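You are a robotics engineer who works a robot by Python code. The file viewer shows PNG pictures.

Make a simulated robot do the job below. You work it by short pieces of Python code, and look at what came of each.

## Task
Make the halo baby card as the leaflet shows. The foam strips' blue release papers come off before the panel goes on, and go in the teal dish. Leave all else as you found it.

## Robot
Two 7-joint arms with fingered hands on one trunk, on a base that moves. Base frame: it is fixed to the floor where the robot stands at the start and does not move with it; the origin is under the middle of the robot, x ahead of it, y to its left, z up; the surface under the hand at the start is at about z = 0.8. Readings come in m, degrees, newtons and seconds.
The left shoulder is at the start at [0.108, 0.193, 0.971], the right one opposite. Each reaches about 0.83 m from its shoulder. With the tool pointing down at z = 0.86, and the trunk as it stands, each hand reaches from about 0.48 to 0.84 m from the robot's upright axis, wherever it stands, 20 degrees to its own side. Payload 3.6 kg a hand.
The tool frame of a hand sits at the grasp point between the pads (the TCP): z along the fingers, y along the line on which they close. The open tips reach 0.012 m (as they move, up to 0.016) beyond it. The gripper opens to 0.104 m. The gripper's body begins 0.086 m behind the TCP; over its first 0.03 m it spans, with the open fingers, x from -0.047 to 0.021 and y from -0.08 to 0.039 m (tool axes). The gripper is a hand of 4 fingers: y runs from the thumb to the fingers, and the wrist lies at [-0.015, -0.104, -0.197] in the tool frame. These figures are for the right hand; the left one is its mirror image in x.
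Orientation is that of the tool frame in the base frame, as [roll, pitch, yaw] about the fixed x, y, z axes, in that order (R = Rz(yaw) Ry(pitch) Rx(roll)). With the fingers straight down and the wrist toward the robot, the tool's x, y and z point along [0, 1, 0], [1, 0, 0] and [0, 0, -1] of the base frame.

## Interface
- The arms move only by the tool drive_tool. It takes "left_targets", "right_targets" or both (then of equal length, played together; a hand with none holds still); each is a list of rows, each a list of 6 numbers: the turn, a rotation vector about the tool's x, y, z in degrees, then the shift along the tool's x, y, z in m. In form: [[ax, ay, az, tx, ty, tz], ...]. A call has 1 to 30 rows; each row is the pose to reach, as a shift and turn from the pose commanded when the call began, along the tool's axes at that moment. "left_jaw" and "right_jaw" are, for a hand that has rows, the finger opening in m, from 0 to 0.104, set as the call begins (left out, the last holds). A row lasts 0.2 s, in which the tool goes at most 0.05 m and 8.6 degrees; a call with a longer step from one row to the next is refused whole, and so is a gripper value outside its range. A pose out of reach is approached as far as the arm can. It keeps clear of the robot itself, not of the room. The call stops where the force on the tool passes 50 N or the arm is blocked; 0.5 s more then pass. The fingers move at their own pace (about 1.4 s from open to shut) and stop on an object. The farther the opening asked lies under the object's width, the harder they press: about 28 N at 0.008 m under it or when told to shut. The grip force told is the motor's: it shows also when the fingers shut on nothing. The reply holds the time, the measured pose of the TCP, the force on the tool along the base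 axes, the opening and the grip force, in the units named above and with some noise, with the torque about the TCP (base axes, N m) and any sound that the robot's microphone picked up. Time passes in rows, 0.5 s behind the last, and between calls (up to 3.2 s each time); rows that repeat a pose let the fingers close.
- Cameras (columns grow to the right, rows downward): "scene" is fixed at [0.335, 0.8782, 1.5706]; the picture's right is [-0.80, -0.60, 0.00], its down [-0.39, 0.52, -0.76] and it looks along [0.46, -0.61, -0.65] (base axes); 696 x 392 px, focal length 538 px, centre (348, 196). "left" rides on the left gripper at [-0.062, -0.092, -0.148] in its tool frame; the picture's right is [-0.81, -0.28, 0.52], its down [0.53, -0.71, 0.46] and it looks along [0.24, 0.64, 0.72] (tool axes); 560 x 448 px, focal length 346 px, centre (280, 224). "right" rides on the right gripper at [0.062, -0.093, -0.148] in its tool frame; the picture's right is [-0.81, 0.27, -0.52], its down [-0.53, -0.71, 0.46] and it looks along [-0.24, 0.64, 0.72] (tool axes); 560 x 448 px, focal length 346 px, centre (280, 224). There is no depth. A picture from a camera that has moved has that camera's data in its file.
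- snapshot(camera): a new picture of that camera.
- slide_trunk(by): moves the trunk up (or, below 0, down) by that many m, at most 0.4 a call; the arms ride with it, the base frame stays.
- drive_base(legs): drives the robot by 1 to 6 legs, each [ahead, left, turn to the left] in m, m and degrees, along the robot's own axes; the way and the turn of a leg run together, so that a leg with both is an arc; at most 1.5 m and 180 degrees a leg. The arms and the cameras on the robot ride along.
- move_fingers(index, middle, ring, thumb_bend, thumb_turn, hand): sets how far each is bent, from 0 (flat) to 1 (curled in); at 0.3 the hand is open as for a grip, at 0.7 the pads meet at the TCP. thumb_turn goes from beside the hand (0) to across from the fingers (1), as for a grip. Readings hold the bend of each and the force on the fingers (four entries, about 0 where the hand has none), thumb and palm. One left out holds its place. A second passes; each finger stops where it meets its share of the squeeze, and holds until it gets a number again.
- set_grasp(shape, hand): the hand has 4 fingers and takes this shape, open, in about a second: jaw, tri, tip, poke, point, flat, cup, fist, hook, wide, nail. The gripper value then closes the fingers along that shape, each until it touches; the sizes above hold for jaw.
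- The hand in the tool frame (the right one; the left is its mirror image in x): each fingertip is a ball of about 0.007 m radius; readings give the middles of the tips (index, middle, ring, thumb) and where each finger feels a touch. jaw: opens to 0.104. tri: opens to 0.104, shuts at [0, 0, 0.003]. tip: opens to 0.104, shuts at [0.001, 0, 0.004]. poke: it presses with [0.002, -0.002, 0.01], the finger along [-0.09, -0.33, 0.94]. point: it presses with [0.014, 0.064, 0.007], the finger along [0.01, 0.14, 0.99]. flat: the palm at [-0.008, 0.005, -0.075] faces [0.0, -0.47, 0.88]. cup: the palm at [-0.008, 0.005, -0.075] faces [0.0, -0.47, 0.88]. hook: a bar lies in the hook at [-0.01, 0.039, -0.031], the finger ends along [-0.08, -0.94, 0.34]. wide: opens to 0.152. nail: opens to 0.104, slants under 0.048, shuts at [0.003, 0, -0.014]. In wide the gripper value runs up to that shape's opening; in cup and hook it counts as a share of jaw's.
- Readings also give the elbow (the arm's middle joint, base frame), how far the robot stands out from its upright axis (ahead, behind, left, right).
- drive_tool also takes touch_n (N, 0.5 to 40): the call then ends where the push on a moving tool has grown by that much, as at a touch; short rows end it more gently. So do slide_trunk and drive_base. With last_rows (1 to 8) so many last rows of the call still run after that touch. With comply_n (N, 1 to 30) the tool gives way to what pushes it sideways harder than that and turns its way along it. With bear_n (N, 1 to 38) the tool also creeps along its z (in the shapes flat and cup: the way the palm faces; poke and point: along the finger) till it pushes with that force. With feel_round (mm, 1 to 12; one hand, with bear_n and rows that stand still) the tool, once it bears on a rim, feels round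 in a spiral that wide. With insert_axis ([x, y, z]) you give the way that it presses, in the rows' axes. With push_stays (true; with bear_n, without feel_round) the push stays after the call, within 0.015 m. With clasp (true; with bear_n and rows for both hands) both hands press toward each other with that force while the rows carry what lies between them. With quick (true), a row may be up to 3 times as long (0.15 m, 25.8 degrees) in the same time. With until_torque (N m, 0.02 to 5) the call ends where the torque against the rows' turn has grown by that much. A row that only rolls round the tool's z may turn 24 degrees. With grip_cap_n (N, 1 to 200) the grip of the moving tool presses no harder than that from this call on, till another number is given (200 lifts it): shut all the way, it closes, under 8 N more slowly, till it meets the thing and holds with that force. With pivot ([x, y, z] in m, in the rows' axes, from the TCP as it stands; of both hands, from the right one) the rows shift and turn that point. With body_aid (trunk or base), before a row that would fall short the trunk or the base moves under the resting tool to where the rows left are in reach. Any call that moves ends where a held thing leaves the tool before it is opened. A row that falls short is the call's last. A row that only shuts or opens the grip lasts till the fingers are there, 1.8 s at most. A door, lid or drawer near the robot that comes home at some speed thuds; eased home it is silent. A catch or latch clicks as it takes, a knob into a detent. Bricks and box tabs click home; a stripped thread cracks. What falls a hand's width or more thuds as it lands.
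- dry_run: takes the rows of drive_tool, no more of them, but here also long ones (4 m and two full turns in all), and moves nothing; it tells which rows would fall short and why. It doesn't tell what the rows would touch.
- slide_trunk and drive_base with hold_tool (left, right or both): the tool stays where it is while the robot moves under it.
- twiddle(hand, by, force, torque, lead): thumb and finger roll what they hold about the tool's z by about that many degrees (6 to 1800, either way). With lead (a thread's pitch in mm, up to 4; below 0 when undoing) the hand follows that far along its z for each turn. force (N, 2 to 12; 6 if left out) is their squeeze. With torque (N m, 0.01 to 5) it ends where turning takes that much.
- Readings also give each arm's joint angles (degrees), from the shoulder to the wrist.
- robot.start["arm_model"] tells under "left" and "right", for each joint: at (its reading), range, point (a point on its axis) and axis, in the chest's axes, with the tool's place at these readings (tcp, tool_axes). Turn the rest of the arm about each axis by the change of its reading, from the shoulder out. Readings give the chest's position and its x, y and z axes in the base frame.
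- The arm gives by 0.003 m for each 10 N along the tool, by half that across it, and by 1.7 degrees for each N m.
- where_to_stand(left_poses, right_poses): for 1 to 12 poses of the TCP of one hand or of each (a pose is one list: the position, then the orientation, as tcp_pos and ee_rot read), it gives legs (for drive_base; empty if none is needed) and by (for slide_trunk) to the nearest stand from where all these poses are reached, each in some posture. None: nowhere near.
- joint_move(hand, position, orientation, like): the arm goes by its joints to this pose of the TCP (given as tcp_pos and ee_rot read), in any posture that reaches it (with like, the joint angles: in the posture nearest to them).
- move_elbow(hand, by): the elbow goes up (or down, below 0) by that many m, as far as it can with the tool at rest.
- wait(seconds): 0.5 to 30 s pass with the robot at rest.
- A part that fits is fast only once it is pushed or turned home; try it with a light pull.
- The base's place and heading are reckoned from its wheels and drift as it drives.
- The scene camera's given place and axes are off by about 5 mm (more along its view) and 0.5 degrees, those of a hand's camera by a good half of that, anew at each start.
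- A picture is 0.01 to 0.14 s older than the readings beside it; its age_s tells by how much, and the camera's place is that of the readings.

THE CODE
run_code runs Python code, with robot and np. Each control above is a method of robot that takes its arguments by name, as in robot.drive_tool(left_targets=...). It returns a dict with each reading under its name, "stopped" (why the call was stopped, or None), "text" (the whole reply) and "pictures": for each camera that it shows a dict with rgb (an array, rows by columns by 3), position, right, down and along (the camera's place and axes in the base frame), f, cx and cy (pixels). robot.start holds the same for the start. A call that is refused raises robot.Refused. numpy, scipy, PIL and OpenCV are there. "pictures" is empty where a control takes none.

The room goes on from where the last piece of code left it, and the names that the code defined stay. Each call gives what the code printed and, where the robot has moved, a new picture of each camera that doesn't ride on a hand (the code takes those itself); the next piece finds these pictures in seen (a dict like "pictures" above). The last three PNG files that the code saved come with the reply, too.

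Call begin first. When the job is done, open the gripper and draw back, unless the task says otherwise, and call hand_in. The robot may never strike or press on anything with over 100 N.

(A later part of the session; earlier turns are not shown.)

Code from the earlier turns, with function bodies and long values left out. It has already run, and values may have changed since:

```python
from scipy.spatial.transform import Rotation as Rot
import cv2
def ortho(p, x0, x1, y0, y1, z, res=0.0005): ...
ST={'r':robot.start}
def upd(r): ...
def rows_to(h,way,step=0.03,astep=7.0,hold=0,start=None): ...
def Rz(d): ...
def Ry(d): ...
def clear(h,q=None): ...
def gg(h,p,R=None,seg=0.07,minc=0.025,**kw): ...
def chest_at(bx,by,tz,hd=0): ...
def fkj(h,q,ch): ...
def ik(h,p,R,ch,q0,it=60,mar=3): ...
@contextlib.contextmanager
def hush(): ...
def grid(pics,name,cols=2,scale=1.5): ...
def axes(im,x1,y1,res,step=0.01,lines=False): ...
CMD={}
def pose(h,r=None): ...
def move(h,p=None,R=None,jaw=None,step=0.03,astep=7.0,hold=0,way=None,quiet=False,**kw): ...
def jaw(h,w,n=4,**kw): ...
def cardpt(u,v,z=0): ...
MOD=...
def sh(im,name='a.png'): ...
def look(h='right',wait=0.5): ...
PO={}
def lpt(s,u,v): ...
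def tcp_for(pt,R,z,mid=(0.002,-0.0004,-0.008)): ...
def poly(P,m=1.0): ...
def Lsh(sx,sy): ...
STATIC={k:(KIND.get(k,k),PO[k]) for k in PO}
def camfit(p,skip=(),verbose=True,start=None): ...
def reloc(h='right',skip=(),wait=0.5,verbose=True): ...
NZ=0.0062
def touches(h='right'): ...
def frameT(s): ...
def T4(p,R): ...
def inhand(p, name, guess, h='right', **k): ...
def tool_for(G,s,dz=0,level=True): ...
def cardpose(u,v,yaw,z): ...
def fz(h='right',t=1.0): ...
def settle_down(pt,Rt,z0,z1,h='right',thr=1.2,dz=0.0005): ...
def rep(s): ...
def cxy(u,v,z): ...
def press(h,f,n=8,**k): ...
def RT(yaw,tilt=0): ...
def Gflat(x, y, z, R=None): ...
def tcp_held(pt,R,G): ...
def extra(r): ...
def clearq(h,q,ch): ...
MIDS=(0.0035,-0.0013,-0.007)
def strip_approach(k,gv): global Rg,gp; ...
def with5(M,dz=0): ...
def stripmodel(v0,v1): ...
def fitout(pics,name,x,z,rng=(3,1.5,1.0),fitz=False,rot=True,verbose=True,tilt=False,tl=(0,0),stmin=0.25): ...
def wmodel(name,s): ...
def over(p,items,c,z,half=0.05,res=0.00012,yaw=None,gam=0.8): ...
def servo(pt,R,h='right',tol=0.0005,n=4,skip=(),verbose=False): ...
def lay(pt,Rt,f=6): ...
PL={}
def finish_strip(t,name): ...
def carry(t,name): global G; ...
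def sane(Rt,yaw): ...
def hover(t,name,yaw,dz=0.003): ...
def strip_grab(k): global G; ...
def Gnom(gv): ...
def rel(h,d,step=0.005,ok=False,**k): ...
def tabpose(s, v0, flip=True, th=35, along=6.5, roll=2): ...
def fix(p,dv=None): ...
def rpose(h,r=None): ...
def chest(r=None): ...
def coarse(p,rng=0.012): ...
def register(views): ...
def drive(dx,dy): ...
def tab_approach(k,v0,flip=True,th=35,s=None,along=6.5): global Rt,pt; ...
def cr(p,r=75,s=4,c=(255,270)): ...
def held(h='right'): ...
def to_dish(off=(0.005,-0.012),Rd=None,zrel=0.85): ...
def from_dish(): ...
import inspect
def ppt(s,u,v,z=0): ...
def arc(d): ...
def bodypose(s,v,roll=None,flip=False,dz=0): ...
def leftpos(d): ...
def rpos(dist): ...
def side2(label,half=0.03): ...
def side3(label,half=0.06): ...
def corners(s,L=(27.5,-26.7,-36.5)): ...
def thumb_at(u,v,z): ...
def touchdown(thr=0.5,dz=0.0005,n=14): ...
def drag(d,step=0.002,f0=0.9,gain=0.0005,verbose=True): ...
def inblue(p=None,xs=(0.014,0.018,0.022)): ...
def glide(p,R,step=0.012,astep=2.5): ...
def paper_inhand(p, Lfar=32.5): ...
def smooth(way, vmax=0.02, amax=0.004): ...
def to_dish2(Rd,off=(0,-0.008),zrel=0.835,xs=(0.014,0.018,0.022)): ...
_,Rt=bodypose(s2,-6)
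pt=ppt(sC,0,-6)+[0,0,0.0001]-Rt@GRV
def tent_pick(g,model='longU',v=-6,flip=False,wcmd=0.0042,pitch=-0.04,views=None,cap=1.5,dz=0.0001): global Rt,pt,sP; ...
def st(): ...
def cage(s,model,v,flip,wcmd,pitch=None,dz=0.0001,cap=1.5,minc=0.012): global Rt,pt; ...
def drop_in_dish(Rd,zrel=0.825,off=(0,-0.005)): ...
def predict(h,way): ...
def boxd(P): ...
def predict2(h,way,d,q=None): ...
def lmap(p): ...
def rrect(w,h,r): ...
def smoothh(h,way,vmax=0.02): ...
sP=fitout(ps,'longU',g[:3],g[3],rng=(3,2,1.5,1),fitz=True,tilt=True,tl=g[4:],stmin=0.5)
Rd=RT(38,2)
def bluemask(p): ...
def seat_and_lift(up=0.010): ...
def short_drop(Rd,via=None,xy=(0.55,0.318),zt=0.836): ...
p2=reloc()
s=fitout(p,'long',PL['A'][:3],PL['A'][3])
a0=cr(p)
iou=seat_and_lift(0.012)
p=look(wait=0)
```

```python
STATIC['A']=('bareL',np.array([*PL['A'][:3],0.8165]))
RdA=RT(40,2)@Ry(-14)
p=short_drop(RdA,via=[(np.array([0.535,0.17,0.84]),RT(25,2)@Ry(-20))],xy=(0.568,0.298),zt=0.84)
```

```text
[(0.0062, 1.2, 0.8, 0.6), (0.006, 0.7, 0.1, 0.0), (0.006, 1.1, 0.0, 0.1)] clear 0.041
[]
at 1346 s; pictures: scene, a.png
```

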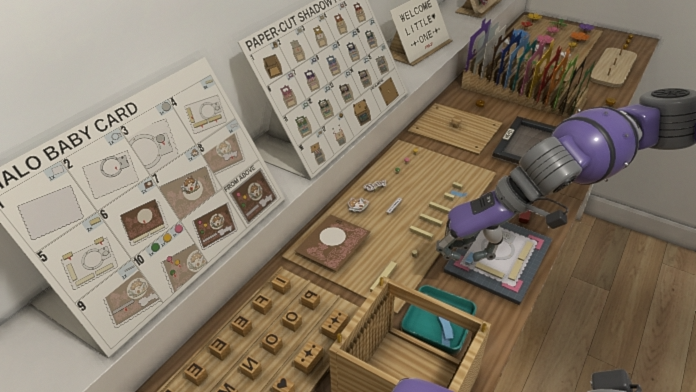

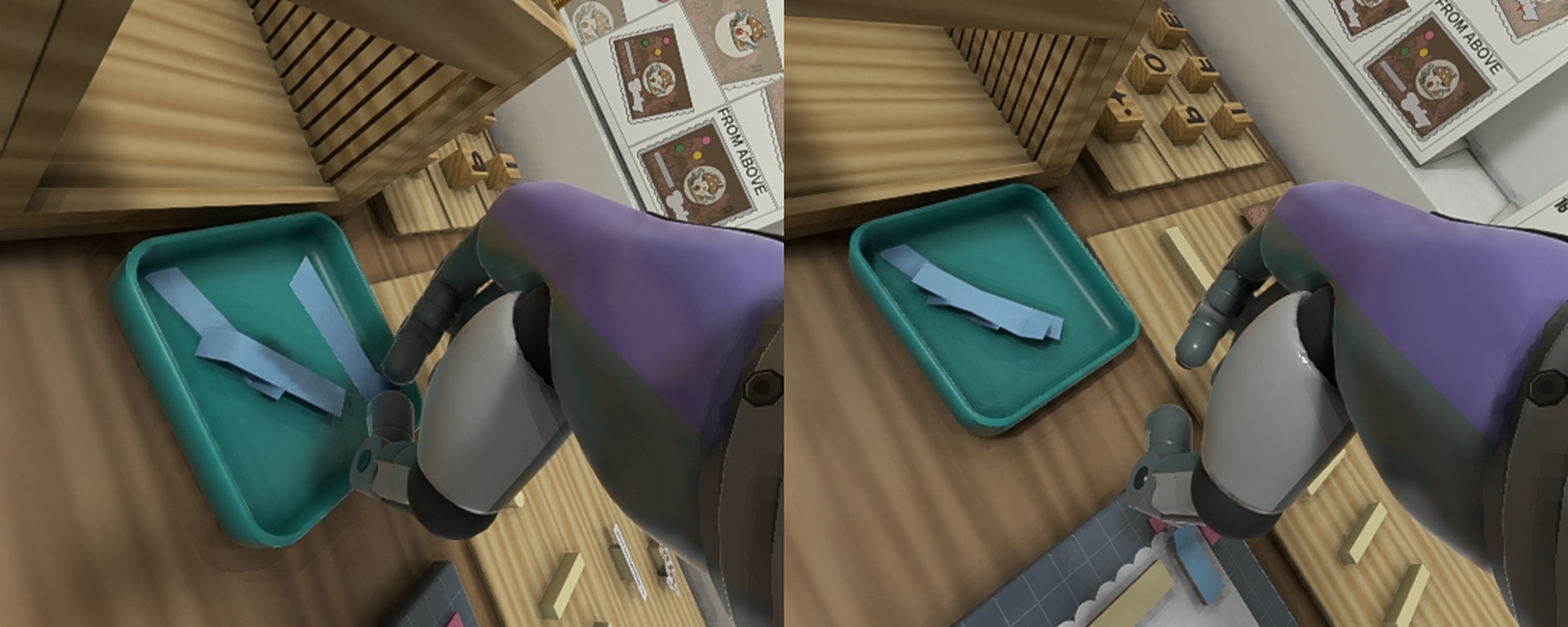

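```python
with hush(): assert gg('right',[0.56,0.17,0.87],RT(100),seg=0.1)
p=reloc();s=fitout(p,'short',PL['D'][:3],PL['D'][3]);print(PL['D'])
pt_,Rt_=tabpose(PL['D'],-13.6);RdD=RT(140,2)@Ry(-20)
predict('right',[(pt_+[0,0,0.05],Rt_),(pt_,Rt_),(np.array([0.575,0.31,0.84]),RdD),(np.array([0.575,0.31,0.817]),RdD)])
print(robot.dry_run(right_targets=rows_to('right',[(pt_+[0,0,0.05],Rt_),(pt_,Rt_),(np.array([0.575,0.31,0.84]),RdD),(np.array([0.575,0.31,0.817]),RdD)],step=0.04,astep=10))['text'].split('\n')[0])
```

```text
camfit n 1037 d [-0.14 -0.88  2.19 -0.97 -1.06 -0.58] sd [0.18 0.23 0.19] tool [0.5609 0.1696 0.8688] cmd [0.56 0.17 0.87]
fit short [  0.5748   0.1649 -86.8678   0.8167] n 32 med 0.17
[  0.5747   0.1646 -86.9703   0.8167]
[0.571 0.191 0.865] err 0.0585 clear 0.216 elbow [ 0.367 -0.039  1.086] [ 106.  -15.  -62.    5.   98. -109. -169.]
[0.571 0.191 0.815] err 0.0741 clear 0.232 elbow [ 0.359 -0.041  1.062] [ 101.  -14.  -61.    5.   93. -105. -169.]
[0.575 0.31  0.84 ] err 0.0674 clear 0.161 elbow [ 0.351 -0.002  1.069] [ 102.  -20.  -58.    5.   93.  -78. -125.]
[0.575 0.31  0.817] err 0.0703 clear 0.160 elbow [ 0.348 -0.005  1.059] [ 100.  -20.  -62.    5.   97.  -77. -126.]
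right hand would fall short: row 5, 6, 7, 8, 9, 10, 11, 12, 13, 14, 15, 16, 17 (row 5: the arm is stretched; short by 0.004 m and 7.0 degrees; the last pose is in reach with the trunk moved by -0.2 m; with body_aid the robot looks for a place from which the rows are in reach)
at 1350 s; pictures: scene
```

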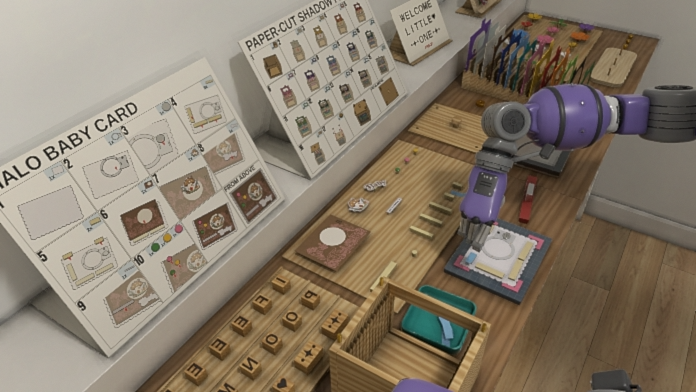

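```python
def feas(h,way,bx,by,tz,q=None):
    q=np.array(ST['r'][h+'_joint angles'],float) if q is None else q;ch=chest_at(bx,by,tz);p0,R0=fkj(h,q,ch)[:2];out=[]
    for p,R in way:
        rv=Rot.from_matrix(R0.T@R).as_rotvec();n=max(2,int(np.linalg.norm(p-p0)/0.03),int(np.degrees(np.linalg.norm(rv))/8))
        for i in range(1,n+1): q,e,pts=ik(h,p0+(np.array(p)-p0)*i/n,R0@Rot.from_rotvec(rv*i/n).as_matrix(),ch,q)
        out.append('%.3f/%.2f/el%d'%(e,clearq(h,q,ch),q[3]));p0,R0=np.array(p),R
    return out
W_=[(pt_,Rt_),(np.array([0.575,0.31,0.817]),RdD),(np.array([0.69,0.0,0.83]),RT(95)),(np.array([0.63,0.0,0.80]),RT(95)),(np.array([0.72,0.0,0.80]),RT(5))]
for bx,by,tz in [(0.07,0.223,0.12),(0.07,0.223,0.07),(0.07,0.30,0.12),(0.07,0.30,0.07)]: print(bx,by,tz,feas('right',W_,bx,by,tz))
print(ST['r']['stands out'])
```

```text
0.07 0.223 0.12 ['0.000/0.21/el60', '0.000/0.09/el76', '0.000/0.39/el43', '0.000/0.39/el69', '0.000/0.34/el87']
0.07 0.223 0.07 ['0.000/0.21/el67', '0.000/0.09/el81', '0.000/0.39/el50', '0.000/0.39/el75', '0.000/0.34/el91']
0.07 0.3 0.12 ['0.000/0.21/el62', '0.000/0.09/el83', '0.000/0.33/el20', '0.000/0.37/el59', '0.000/0.34/el82']
0.07 0.3 0.07 ['0.000/0.21/el68', '0.000/0.09/el87', '0.000/0.34/el34', '0.000/0.36/el65', '0.000/0.34/el87']
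[0.651, 0.26, 0.625, 0.278]
at 1350 s; pictures: none, as the robot has not moved
```

```python
assert gg('right',[0.52,0.02,1.06],RT(30),seg=0.1)
assert gg('left',[0.26,0.72,1.22],RT(50),seg=0.1)
b=ST['r']['robot x, y, heading'];drive(0.068-b[0],0.225-b[1])
r=upd(robot.slide_trunk(by=-0.08));CMD.clear();print(r['trunk travel left (down, up)'],r['stopped'],pose('left')[0],pose('right')[0])
p=register([([0.57,0.06,0.92],RT(10)),([0.58,0.09,0.88],RT(50))])
```

```text
right pos [0.5181, 0.0258, 1.06] rot [-179.9, -0.2, 120.4] F [0.2, 0.1, 0.9] w 0.0191 gf 0.1 ff [0.0, 0.1, 0.1, 0.1, 0.0, 0.1] el [0.3166, -0.2896, 1.1678] stop None
clear 0.389
left pos [0.2538, 0.7217, 1.2211] rot [179.9, 0.3, 140.6] F [-0.6, 0.3, -0.5] w 0.0167 gf 0.1 ff [0.1, 0.1, 0.0, 0.0, 0.1, 0.0] el [-0.0661, 0.523, 1.3253] stop None
clear 0.392
[0.0667, 0.223, 0.4] None
[-0.317, 0.219] None [0.3335 0.8489 1.1417] [0.5942 0.1488 0.9808]
coarse [-0.002 -0.002  0.   ] fine [-2.1 -2.7 -1.5] [ 0.12 -0.1   0.14]
coarse [-0.002 -0.003  0.   ] fine [-1.5 -2.4 -1.1] [-0.03 -0.06  0.07]
OFF [ 0.0008 -0.0027  0.    ] [ 0.      0.     -0.2714]
camfit n 2118 d [-0.15 -0.68 -0.41  0.35 -0.02 -1.08] sd [0.15 0.18 0.15] tool [0.5792 0.0887 0.8799] cmd [0.579  0.0888 0.8811]
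at 1366 s; pictures: scene
```

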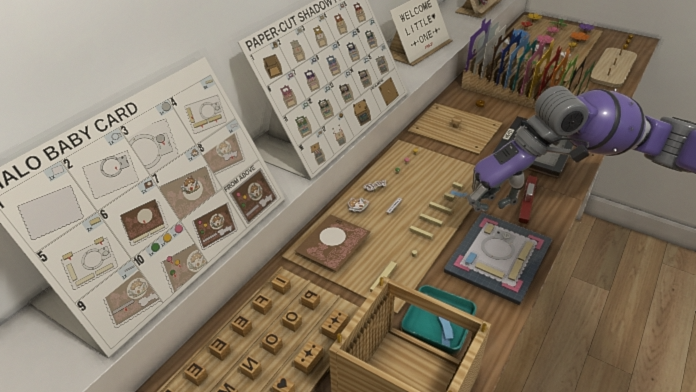

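```python
with hush(): assert gg('right',[0.56,0.17,0.88],RT(110),seg=0.1)
p=tab_approach('D',-13.6);a0=cr(p)
p=servo(pt+[0,0,0.0005],Rt,tol=0.0004);touches()
r=jaw('right',0.0048,n=8,grip_cap_n=1.0);touches();upd(robot.wait(seconds=1));touches()
grid([a0,cr(p),cr(look(wait=0))],'a.png',3,0.9)
```

```text
right pos [0.5678, 0.1967, 0.8637] rot [177.9, 35.0, -86.7] F [-0.3, -0.1, 0.5] w 0.0191 gf 0.0 ff [0.0, 0.0, 0.1, 0.0, 0.0, 0.1] el [0.4446, -0.053, 1.001] stop None
clear 0.211
camfit n 1503 d [-1.45 -0.25  0.14 -0.42  1.36 -0.88] sd [0.1  0.17 0.17] tool [0.5712 0.1893 0.8387] cmd [0.5704 0.1907 0.8398]
w 0.0191 gf 0.0 ff [0.0, 0.1, 0.1, 0.0, 0.0, 0.0] touch None tips [[0.0029, 0.0168, -0.0142], [0.0018, -0.0187, -0.0142]] F [-0.1, -0.6, -0.6] None
servo err mm [0.41 0.27 0.38] its 3
w 0.0191 gf 0.1 ff [0.0, 0.0, 0.0, 0.0, 0.0, 0.0] touch None tips [[0.0029, 0.0168, -0.0142], [0.0018, -0.0187, -0.0142]] F [0.5, -0.2, -0.9] None
w 0.0063 gf 1.3 ff [0.8, 0.0, 0.0, 0.1, 0.3, 0.0] touch [[0.0019, 0.0058, -0.0077], None, None, None] tips [[0.0032, 0.0087, -0.0124], [0.0022, -0.0133, -0.0143]] F [0.3, -0.6, 0.0] stopped in row 3 (right hand): the held thing left the tool; the commanded pose is now the measured one
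w 0.006 gf 0.7 ff [1.4, 0.1, 0.1, 0.1, 1.0, 0.1] touch [[0.0024, 0.0035, -0.0081], None, None, [0.0046, -0.0074, -0.0088]] tips [[0.0041, 0.0094, -0.0125], [0.0014, -0.0119, -0.016]] F [-0.2, -0.3, 0.4] None
at 1386 s; pictures: scene, a.png
```

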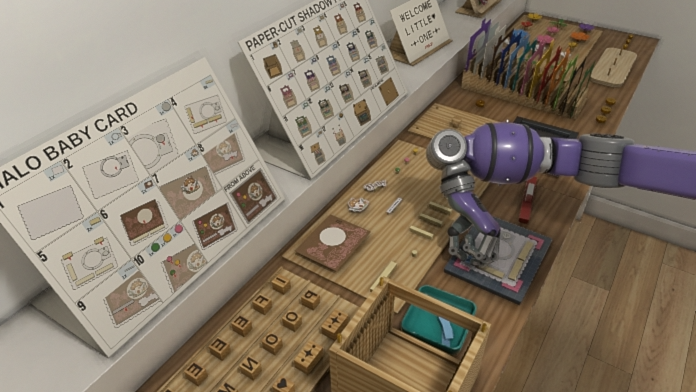

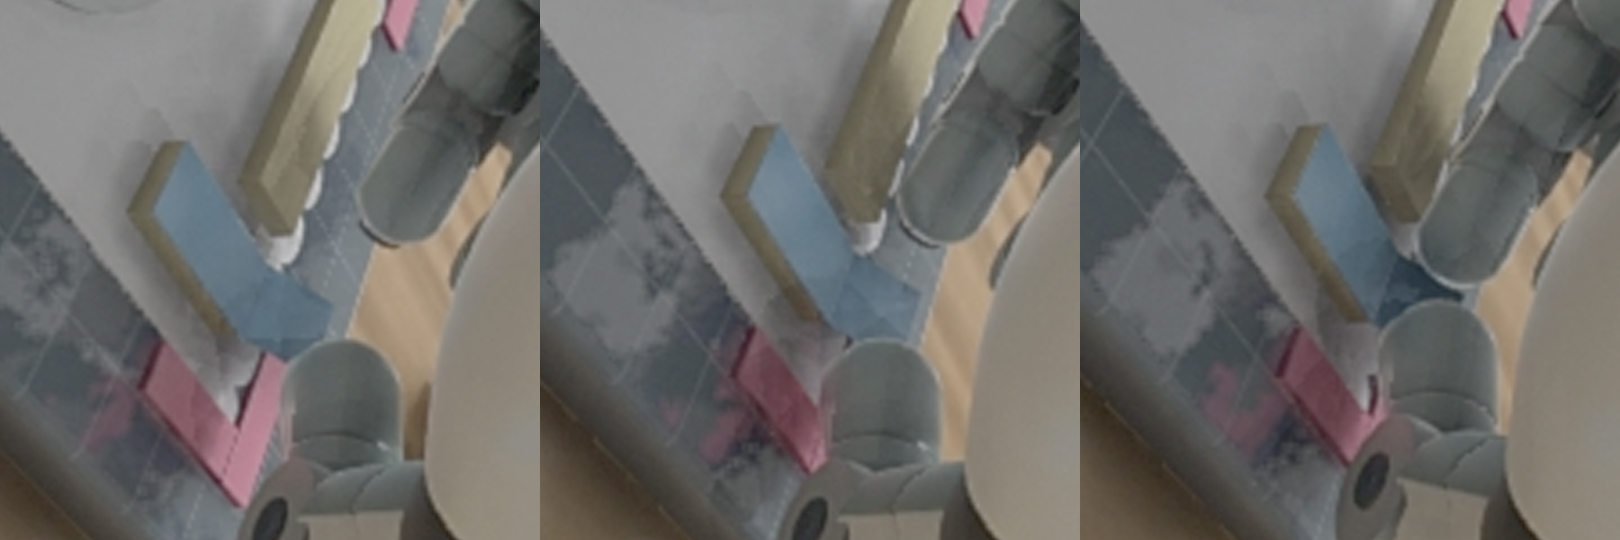

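```python
def short_drop(Rd,via=None,xy=(0.55,0.318),zt=0.836,zr=0.817,back=True):
    pc,Rc=pose('right');log=[st()]
    way=[(np.array([pc[0],pc[1],max(zt-0.006,pc[2]+0.005)]),Rc)]+(via or [])+[(np.array([*xy,zt]),Rd)]
    smooth(way,vmax=0.014);log.append(st());a=look(wait=0)
    glide([*xy,zr],Rd,step=0.007);log.append(st());print(log,'clear %.3f'%clear('right'))
    r=jaw('right',0.02,n=5);print(extra(r)[1:])
    move('right',[xy[0],xy[1]-0.01,0.85],Rd,step=0.012,quiet=True)
    with hush(): assert gg('right',[0.56,0.20,0.88],RT(100),seg=0.1);assert gg('right',[0.56,0.23,0.88],RT(35),seg=0.1)
    p=reloc(verbose=False);grid([a,p],'a.png',2,1.4);return p
iou=seat_and_lift(0.010)
if held() or iou>0.5:
    STATIC['D']=('bare',np.array([*PL['D'][:3],0.8165]))
    p=short_drop(RT(165,2)@Ry(-22),xy=(0.574,0.324),zt=0.84,zr=0.824)
```

```text
[(0.006, 0.7, 1.4, 1.0), (0.0059, 0.3, 1.0, 1.5), (0.0059, 0.9, 1.2, 1.5), (0.0059, 1.2, 1.1, 1.8), (0.0059, 0.6, 1.0, 2.6)] iou 0.68
[(0.0059, 0.6, 1.0, 2.6), (0.0054, 1.1, 2.0, 1.2), (0.0054, 0.5, 1.9, 1.2)] clear 0.069
[]
at 1405 s; pictures: scene, b.png, a.png
```

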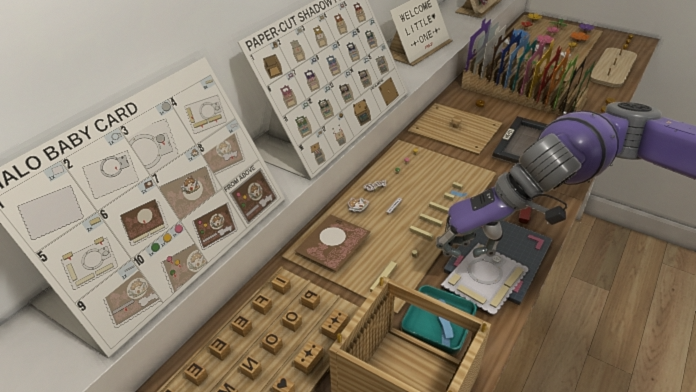

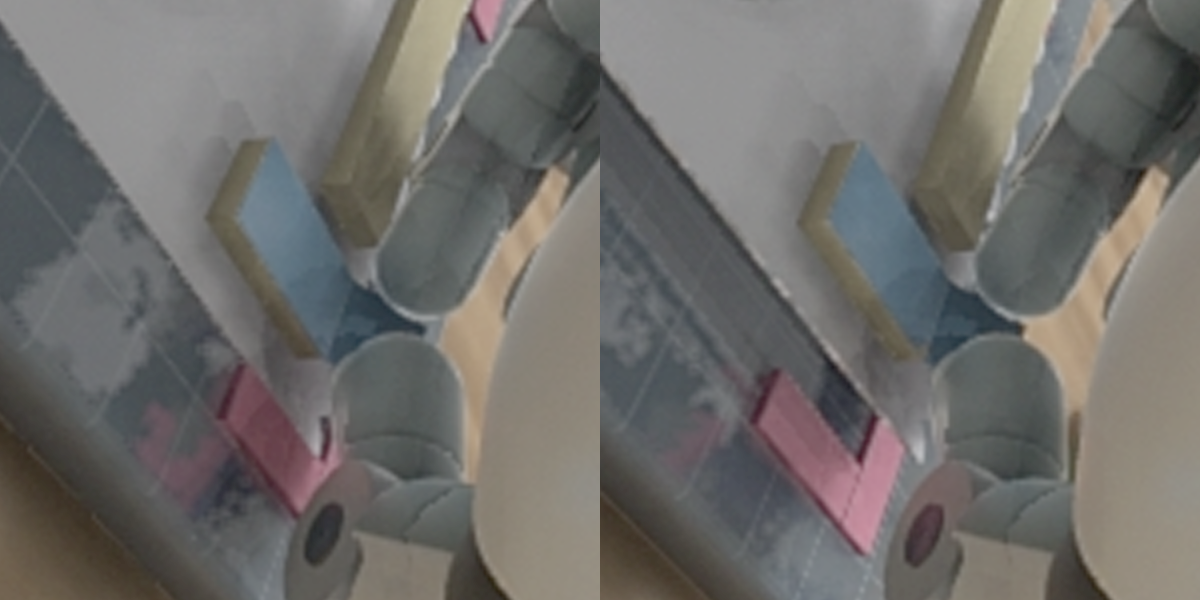

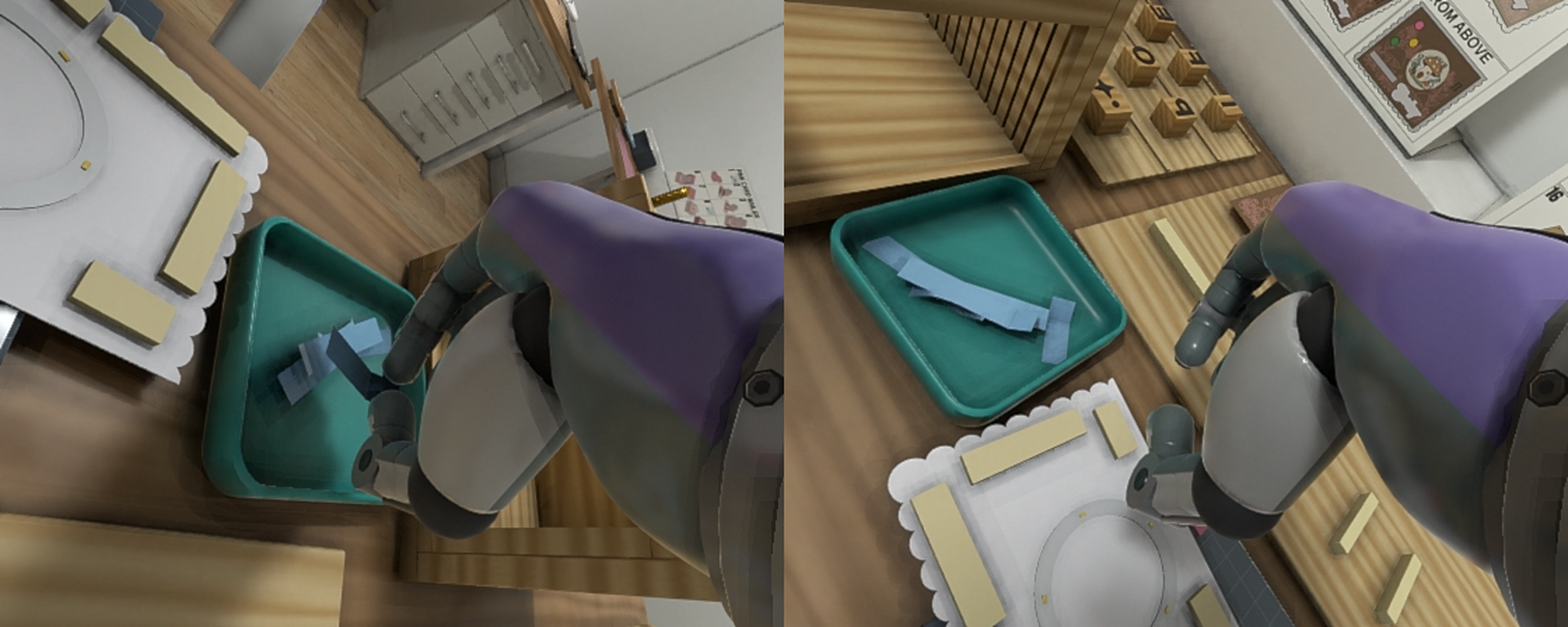

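```python
CARDK=['card','ring','coin','A','B','C','D','E']
CARD0={k:STATIC.pop(k) for k in CARDK}
ps=[]
for pp,RR in [([0.60,0.14,0.93],RT(20,-5)),([0.58,0.10,0.93],RT(70,-5)),([0.53,0.08,0.92],RT(120,-5))]:
    with hush(): assert gg('right',pp,RR,seg=0.1)
    ps.append(reloc())
res=0.00035
sh(np.hstack([axes(ortho(p,0.42,0.64,0.0,0.30,0.8135,res),0.64,0.30,res,0.02) for p in ps[:2]]),'a.png');grid(ps,'b.png',3,1)
```

```text
camfit n 906 d [ 0.69 -0.38 -1.56  1.3   1.75 -0.23] sd [0.24 0.36 0.32] tool [0.6003 0.1397 0.9295] cmd [0.6001 0.1397 0.9299]
camfit n 406 d [ 0.78 -0.45 -0.68  1.79  1.42 -0.02] sd [0.28 0.31 0.27] tool [0.5783 0.1006 0.9305] cmd [0.58 0.1  0.93]
camfit n 82 d [ 0.15 -0.21 -0.01  1.1   0.76 -0.09] sd [0.39 0.52 0.76] tool [0.5304 0.0789 0.9202] cmd [0.53 0.08 0.92]
at 1414 s; pictures: scene, a.png, b.png
```

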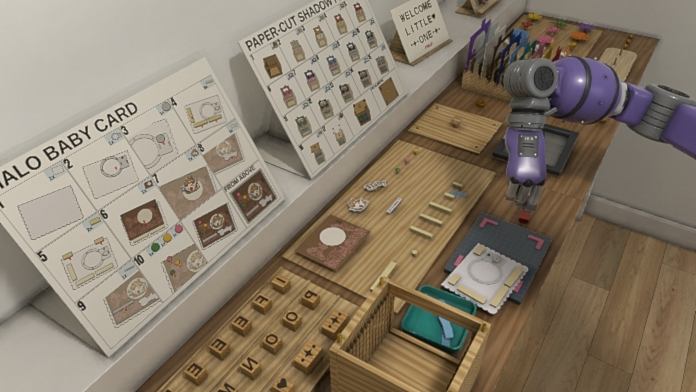

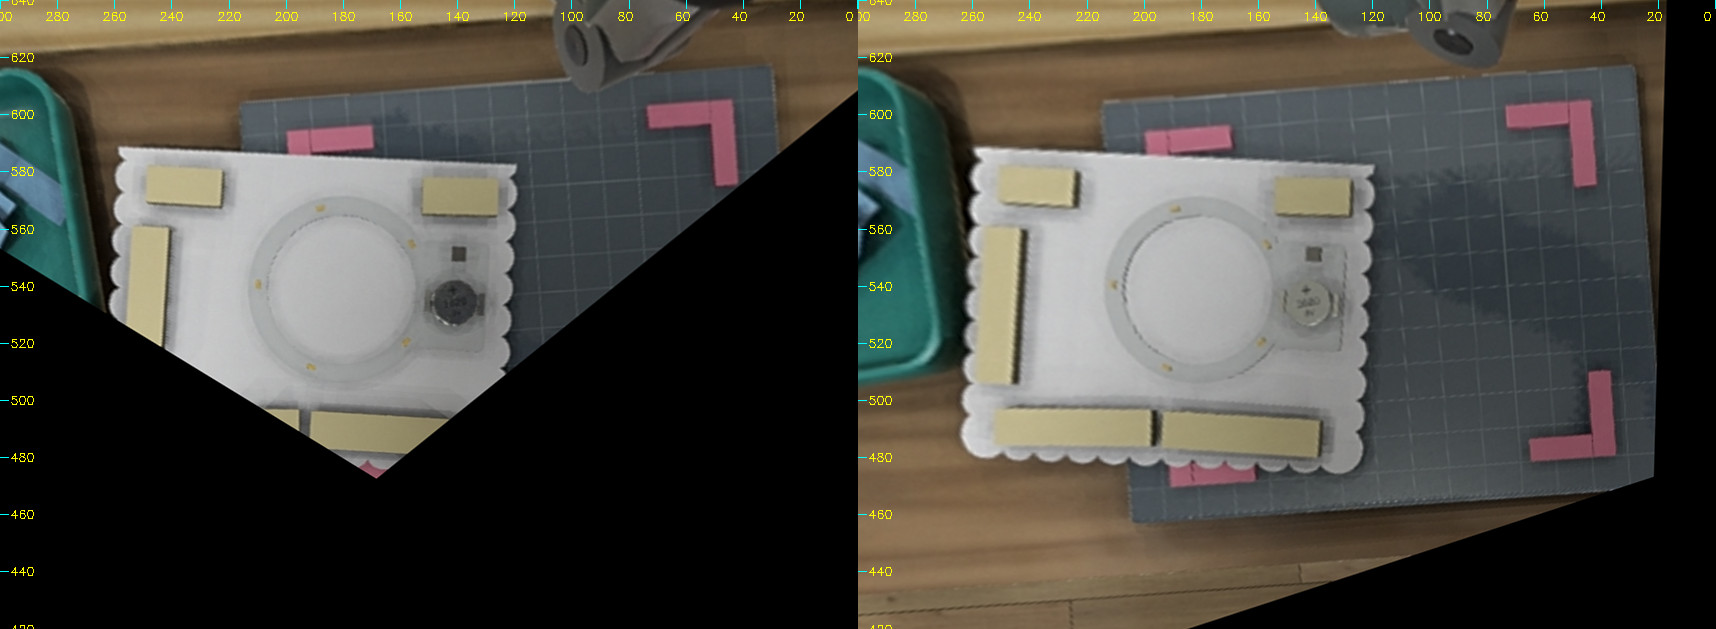

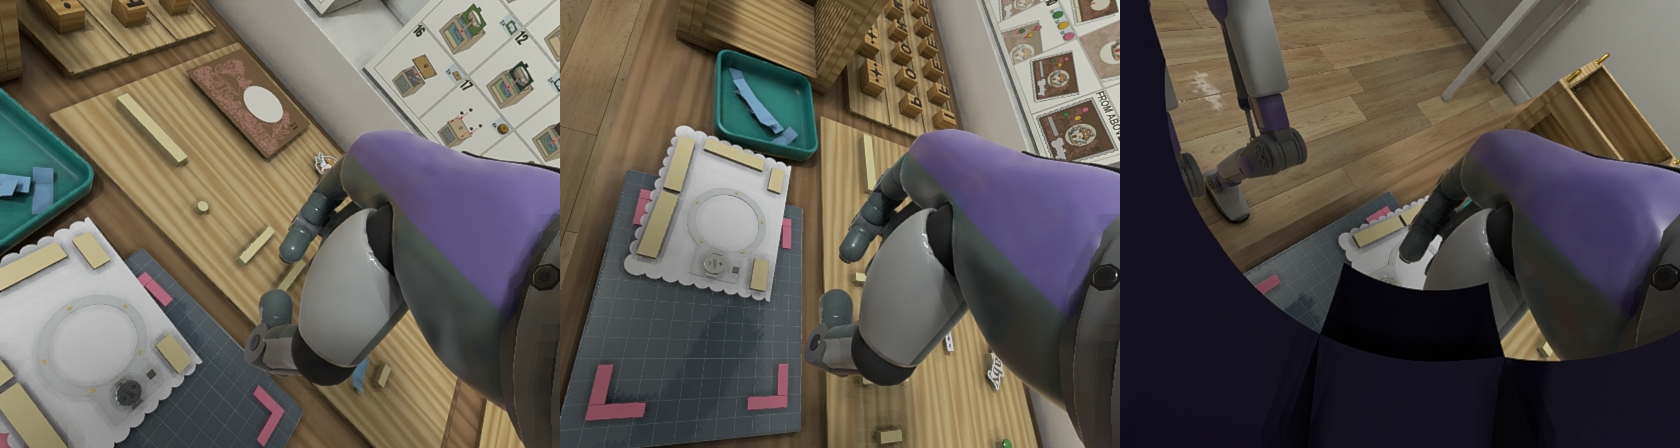

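```python
def cardmodel():
    T0=np.linalg.inv(frameT(CARD0['card'][1]));out=[]
    for k in CARDK:
        W,N=wmodel(*CARD0[k]);Q=(W@T0[:3,:3].T+T0[:3,3])*1000;n=N@T0[:3,:3].T;out.append(np.c_[Q[:,:2],n[:,:2],Q[:,2]])
    return np.vstack(out)
MOD['cardall']=cardmodel()
with hush(): assert gg('right',[0.56,0.10,0.93],RT(70),seg=0.1);assert gg('right',[0.58,0.16,0.88],RT(15),seg=0.1)
p3=reloc();ps=ps[:2]+[p3]
sK=fitout(ps,'cardall',[0.5325,0.1905,-2.3],0.8142,rng=(3,2,1.5,1),fitz=True,tilt=True)
sh(np.hstack([over(p,[('cardall',sK)],sK,sK[3],half=0.085,res=0.00025) for p in ps[1:]]),'a.png');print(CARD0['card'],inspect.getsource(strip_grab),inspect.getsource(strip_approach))
```

```text
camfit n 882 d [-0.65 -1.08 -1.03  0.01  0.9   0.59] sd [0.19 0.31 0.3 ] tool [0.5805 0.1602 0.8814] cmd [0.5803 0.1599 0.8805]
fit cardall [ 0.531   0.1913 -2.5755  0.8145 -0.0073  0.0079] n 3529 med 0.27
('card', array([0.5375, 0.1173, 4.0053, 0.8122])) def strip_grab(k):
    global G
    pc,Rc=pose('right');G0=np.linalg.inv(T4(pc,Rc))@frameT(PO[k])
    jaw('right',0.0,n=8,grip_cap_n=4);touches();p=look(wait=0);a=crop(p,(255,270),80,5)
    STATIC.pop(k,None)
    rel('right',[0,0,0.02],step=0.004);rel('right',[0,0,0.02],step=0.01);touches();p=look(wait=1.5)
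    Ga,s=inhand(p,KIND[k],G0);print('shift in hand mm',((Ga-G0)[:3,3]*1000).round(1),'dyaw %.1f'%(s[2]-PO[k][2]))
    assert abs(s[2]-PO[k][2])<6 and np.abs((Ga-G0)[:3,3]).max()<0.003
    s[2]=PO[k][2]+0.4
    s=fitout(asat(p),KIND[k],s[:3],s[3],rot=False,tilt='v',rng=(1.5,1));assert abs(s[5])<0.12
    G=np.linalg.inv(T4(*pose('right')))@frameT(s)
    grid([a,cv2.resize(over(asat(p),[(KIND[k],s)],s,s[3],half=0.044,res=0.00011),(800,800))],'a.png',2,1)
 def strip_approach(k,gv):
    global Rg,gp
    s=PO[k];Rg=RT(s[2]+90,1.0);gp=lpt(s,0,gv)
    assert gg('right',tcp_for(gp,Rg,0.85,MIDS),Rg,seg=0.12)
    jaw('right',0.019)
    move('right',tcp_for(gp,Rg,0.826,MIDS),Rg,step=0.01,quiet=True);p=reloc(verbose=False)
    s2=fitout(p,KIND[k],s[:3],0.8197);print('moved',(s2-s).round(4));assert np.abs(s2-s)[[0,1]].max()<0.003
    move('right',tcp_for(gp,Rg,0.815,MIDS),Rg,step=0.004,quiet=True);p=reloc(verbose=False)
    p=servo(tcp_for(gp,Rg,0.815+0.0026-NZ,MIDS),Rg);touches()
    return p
at 1421 s; pictures: scene, a.png
```

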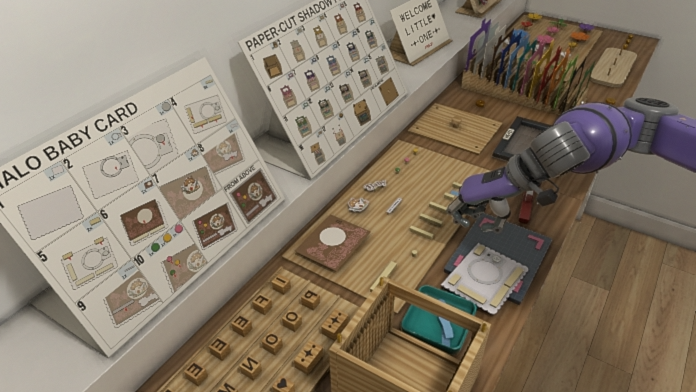

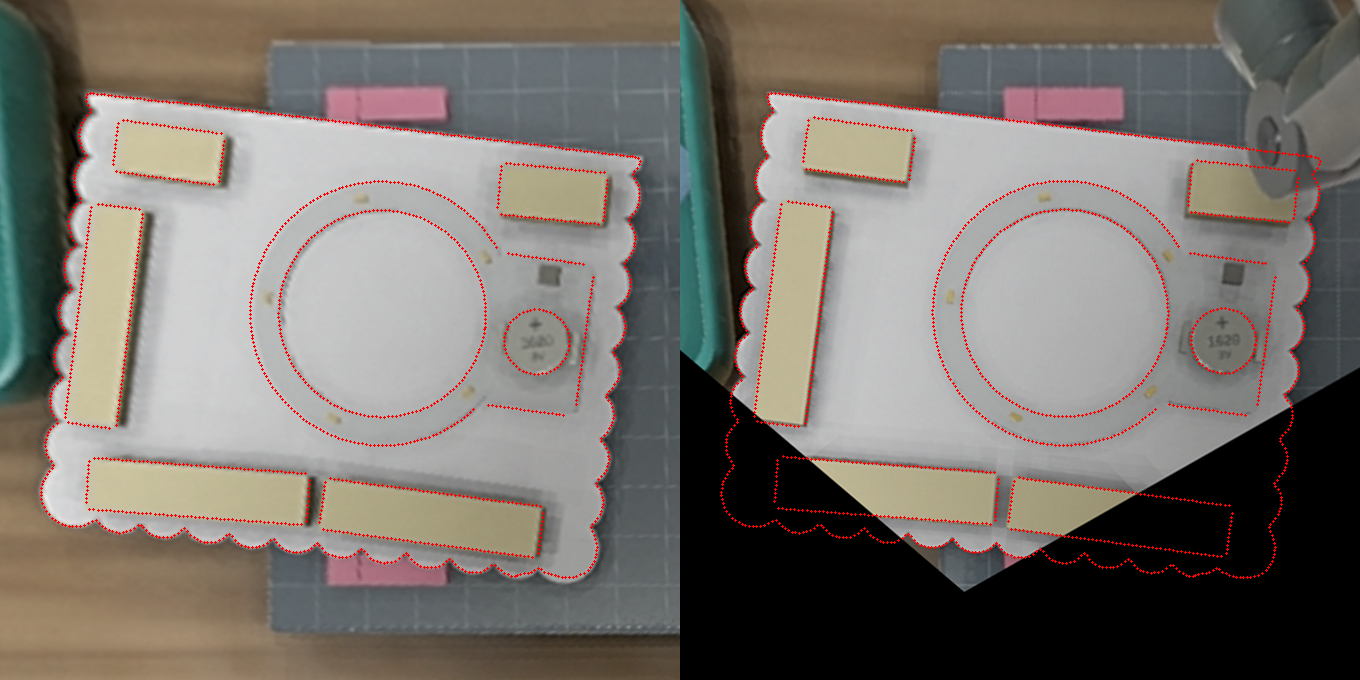

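```python
sK[4:]=0;sK[3]=0.8143;STATIC['cardnow']=('cardall',sK.copy())
Rg=RT(sK[2]-0.9,1.0);gp=lpt(sK,12,-41.2)
with hush(): assert gg('right',tcp_for(gp,Rg,0.85,MIDS),Rg,seg=0.1)
jaw('right',0.019)
move('right',tcp_for(gp,Rg,0.826,MIDS),Rg,step=0.01,quiet=True);p=reloc()
move('right',tcp_for(gp,Rg,0.817,MIDS),Rg,step=0.004,quiet=True);p=reloc()
p=servo(tcp_for(gp,Rg,0.8143+0.0011-NZ,MIDS),Rg);touches();a0=cr(p)
del STATIC['cardnow']
G0=np.linalg.inv(T4(*pose('right')))@frameT(sK)
jaw('right',0.0,n=8,grip_cap_n=4);touches();p=reloc();a1=cr(p)
s=fitout(p,'cardall',sK[:3],sK[3],rng=(2,1.5,1))
glide(pose('right')[0]+[0,0,0.003],Rg,step=0.001);touches();p=reloc()
s=fitout(p,'cardall',s[:3],sK[3]+0.002,rng=(3,2,1.5,1),fitz=True,tilt=True)
grid([a0,a1,cr(p)],'b.png',3,0.8);sh(cv2.resize(p['rgb'],None,fx=1.6,fy=1.6))
```

```text
camfit n 1402 d [ 0.43 -1.24  1.27  0.99  0.32 -1.08] sd [0.1  0.16 0.21] tool [0.491  0.1788 0.8241] cmd [0.4905 0.1776 0.826 ]
camfit n 1344 d [-0.09 -1.32  1.75  0.91  0.14 -1.06] sd [0.11 0.16 0.2 ] tool [0.4912 0.1767 0.8168] cmd [0.4905 0.1776 0.817 ]
servo err mm [ 0.18  0.01 -0.2 ] its 0
w 0.0193 gf 0.0 ff [0.0, 0.0, 0.0, 0.0, 0.0, 0.1] touch None tips [[0.0031, 0.0167, -0.0127], [0.002, -0.018, -0.0144]] F [0.3, -0.7, -0.8] None
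w 0.0073 gf 3.5 ff [4.0, 0.0, 0.1, 0.0, 4.4, 0.0] touch [[-0.0004, 0.0055, -0.0079], None, None, [-0.0013, -0.0079, -0.0079]] tips [[0.0037, 0.0108, -0.0129], [0.0027, -0.014, -0.0149]] F [-0.7, -0.3, 0.7] None
camfit n 430 d [ 0.82 -1.25 -0.3  -0.15  1.24  0.04] sd [0.22 0.28 0.29] tool [0.4897 0.1782 0.8101] cmd [0.4907 0.1776 0.809 ]
fit cardall [ 0.5299  0.1927 -2.3311  0.8143] n 829 med 0.41
w 0.0072 gf 3.7 ff [3.9, 0.1, 0.1, 0.0, 3.8, 0.0] touch [[0.0004, 0.0049, -0.0074], None, None, [-0.0009, -0.0072, -0.0081]] tips [[0.0037, 0.0108, -0.0129], [0.0027, -0.014, -0.0149]] F [0.1, -0.1, 0.1] None
camfit n 453 d [ 1.4  -1.09  0.02  0.56  1.53 -0.49] sd [0.21 0.28 0.29] tool [0.4895 0.1781 0.8121] cmd [0.4897 0.1782 0.8131]
fit cardall [ 0.5287  0.193  -1.3639  0.8159  0.04   -0.003 ] n 826 med 0.22
at 1431 s; pictures: scene, b.png, a.png
```

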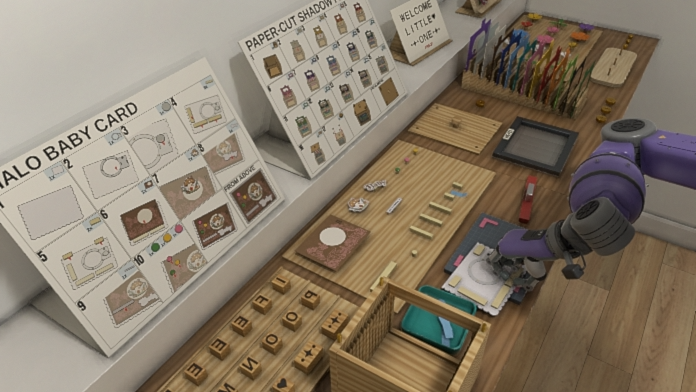

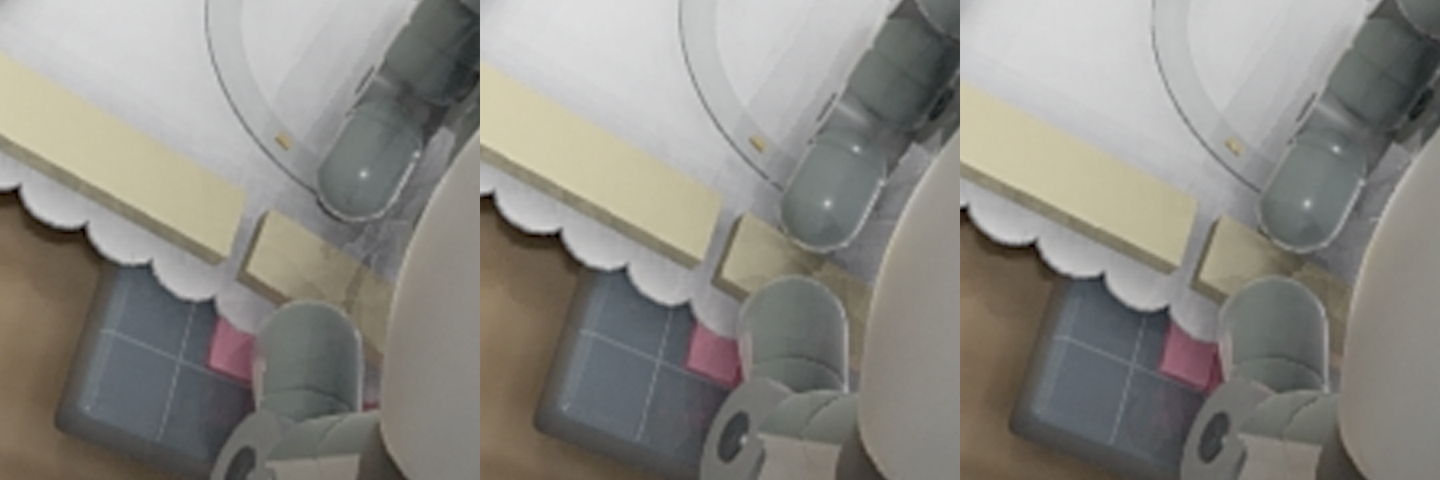

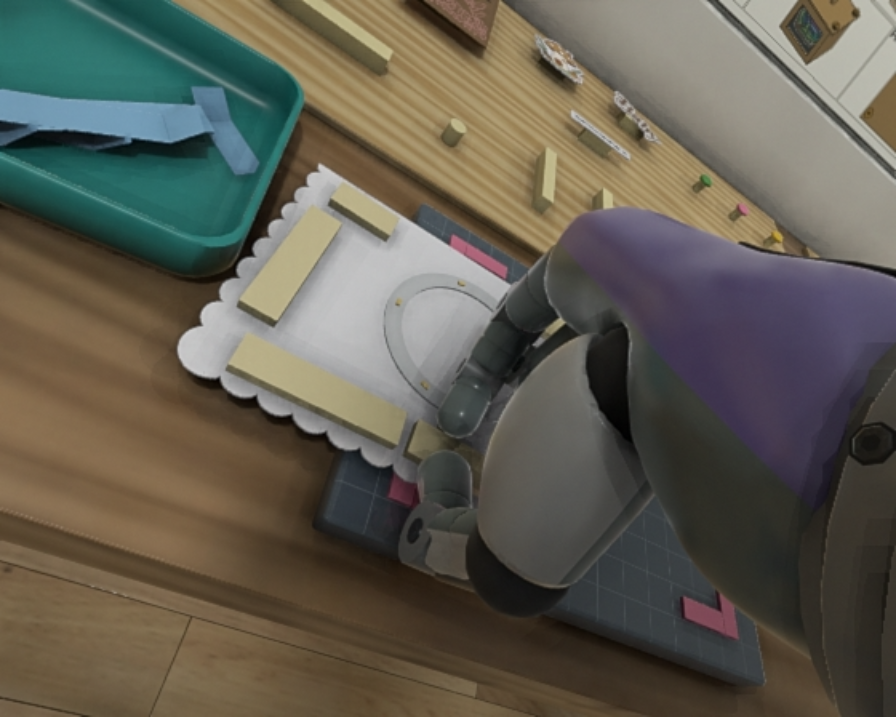

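```python
def card_to(s,tgt,dz=0,step=0.004):
    pc,Rc=pose('right');Rr=Rz(tgt[2]-s[2]);c=np.array([s[0],s[1],0]);q=Rr@(pc-c)+[tgt[0],tgt[1],dz]
    glide(q,Rr@Rc,step=step,astep=1.0);p=reloc(verbose=False)
    s2=fitout(p,'cardall',tgt[:3],s[3]+dz,rng=(4,3,2,1.5,1),fitz=True,tilt=True,tl=s[4:]);print(rep(s2),st(),ST['r']['right_force']);return s2,p
ims=[]
for u in (-50,-25):
    s,p=card_to(s,cardpose(u,0,0 if u>-40 else -2,0));ims.append(over(p,[('cardall',s),('pinkc',PO['pinkc'])],cardpt(-20,0),0.813,half=0.1,res=0.00028))
sh(np.hstack(ims))
```

```text
fit cardall [ 0.5342  0.1677  1.8868  0.8164  0.0475 -0.0026] n 825 med 0.23
u -50.4 v 0.3 yaw -2.2 (0.0072, 3.8, 3.8, 3.7) [-0.1, 0.0, 0.5]
fit cardall [0.5357 0.1424 4.4436 0.8167 0.0362 0.    ] n 829 med 0.23
u -25.1 v -0.1 yaw 0.4 (0.0072, 3.8, 3.9, 3.7) [-0.4, -0.3, 0.0]
at 1436 s; pictures: scene, a.png
```

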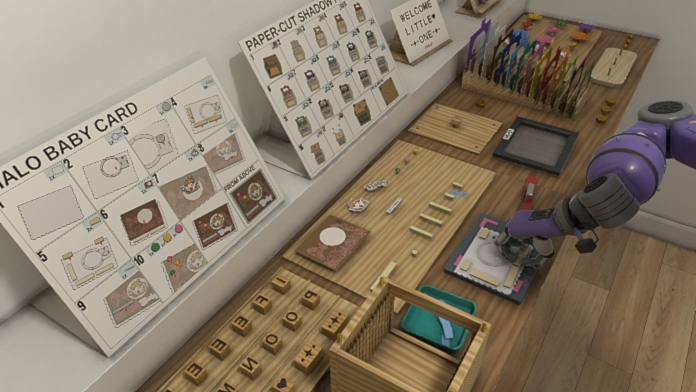

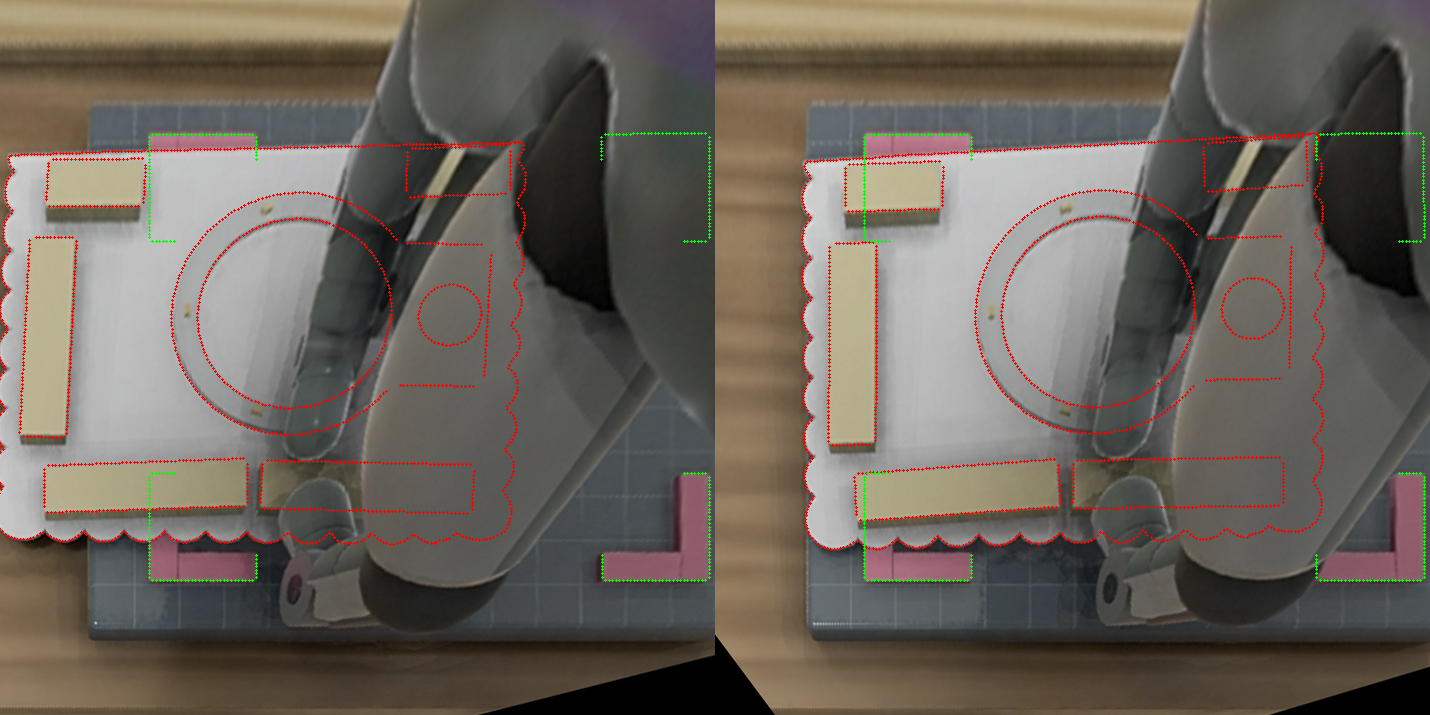

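```python
s,p=card_to(s,cardpose(-4,0,0,0),dz=-0.001)
s,p=card_to(s,cardpose(0.2,0,0,0),step=0.001)
for k in range(3):
    s,p=card_to(s,cardpose(0.0,0,0,0),dz=-0.001,step=0.001);print(pose('right')[0])
sh(over(p,[('cardall',s),('pinkc',PO['pinkc'])],cardpt(0,0),0.813,half=0.1,res=0.00022))
```

```text
fit cardall [0.5373 0.1219 3.9202 0.8159 0.0191 0.0045] n 822 med 0.22
u -4.5 v 0.1 yaw -0.1 (0.0072, 4.5, 4.0, 3.9) [-0.6, -1.6, 0.4]
fit cardall [ 0.5373  0.1163  4.0606  0.8154  0.0377 -0.0003] n 827 med 0.27
u 1.0 v -0.2 yaw 0.0 (0.0072, 4.2, 3.8, 3.8) [0.2, -0.2, 0.7]
fit cardall [0.5374 0.1174 4.1076 0.8144 0.0265 0.002 ] n 826 med 0.28
u -0.1 v -0.1 yaw 0.1 (0.0071, 4.4, 4.0, 4.0) [-0.4, -0.6, 0.0]
[0.4993 0.0987 0.8106]
fit cardall [0.5374 0.1173 4.1422 0.8139 0.0164 0.0043] n 829 med 0.25
u 0.0 v -0.1 yaw 0.1 (0.0071, 4.0, 4.2, 4.2) [0.2, 0.2, -0.3]
[0.4993 0.0986 0.8097]
fit cardall [0.5373 0.1173 4.1317 0.8139 0.0167 0.0042] n 825 med 0.25
u -0.0 v -0.2 yaw 0.1 (0.0071, 4.0, 4.1, 4.1) [-0.2, -0.2, 0.2]
[0.4993 0.0987 0.8097]
at 1443 s; pictures: scene, a.png
```

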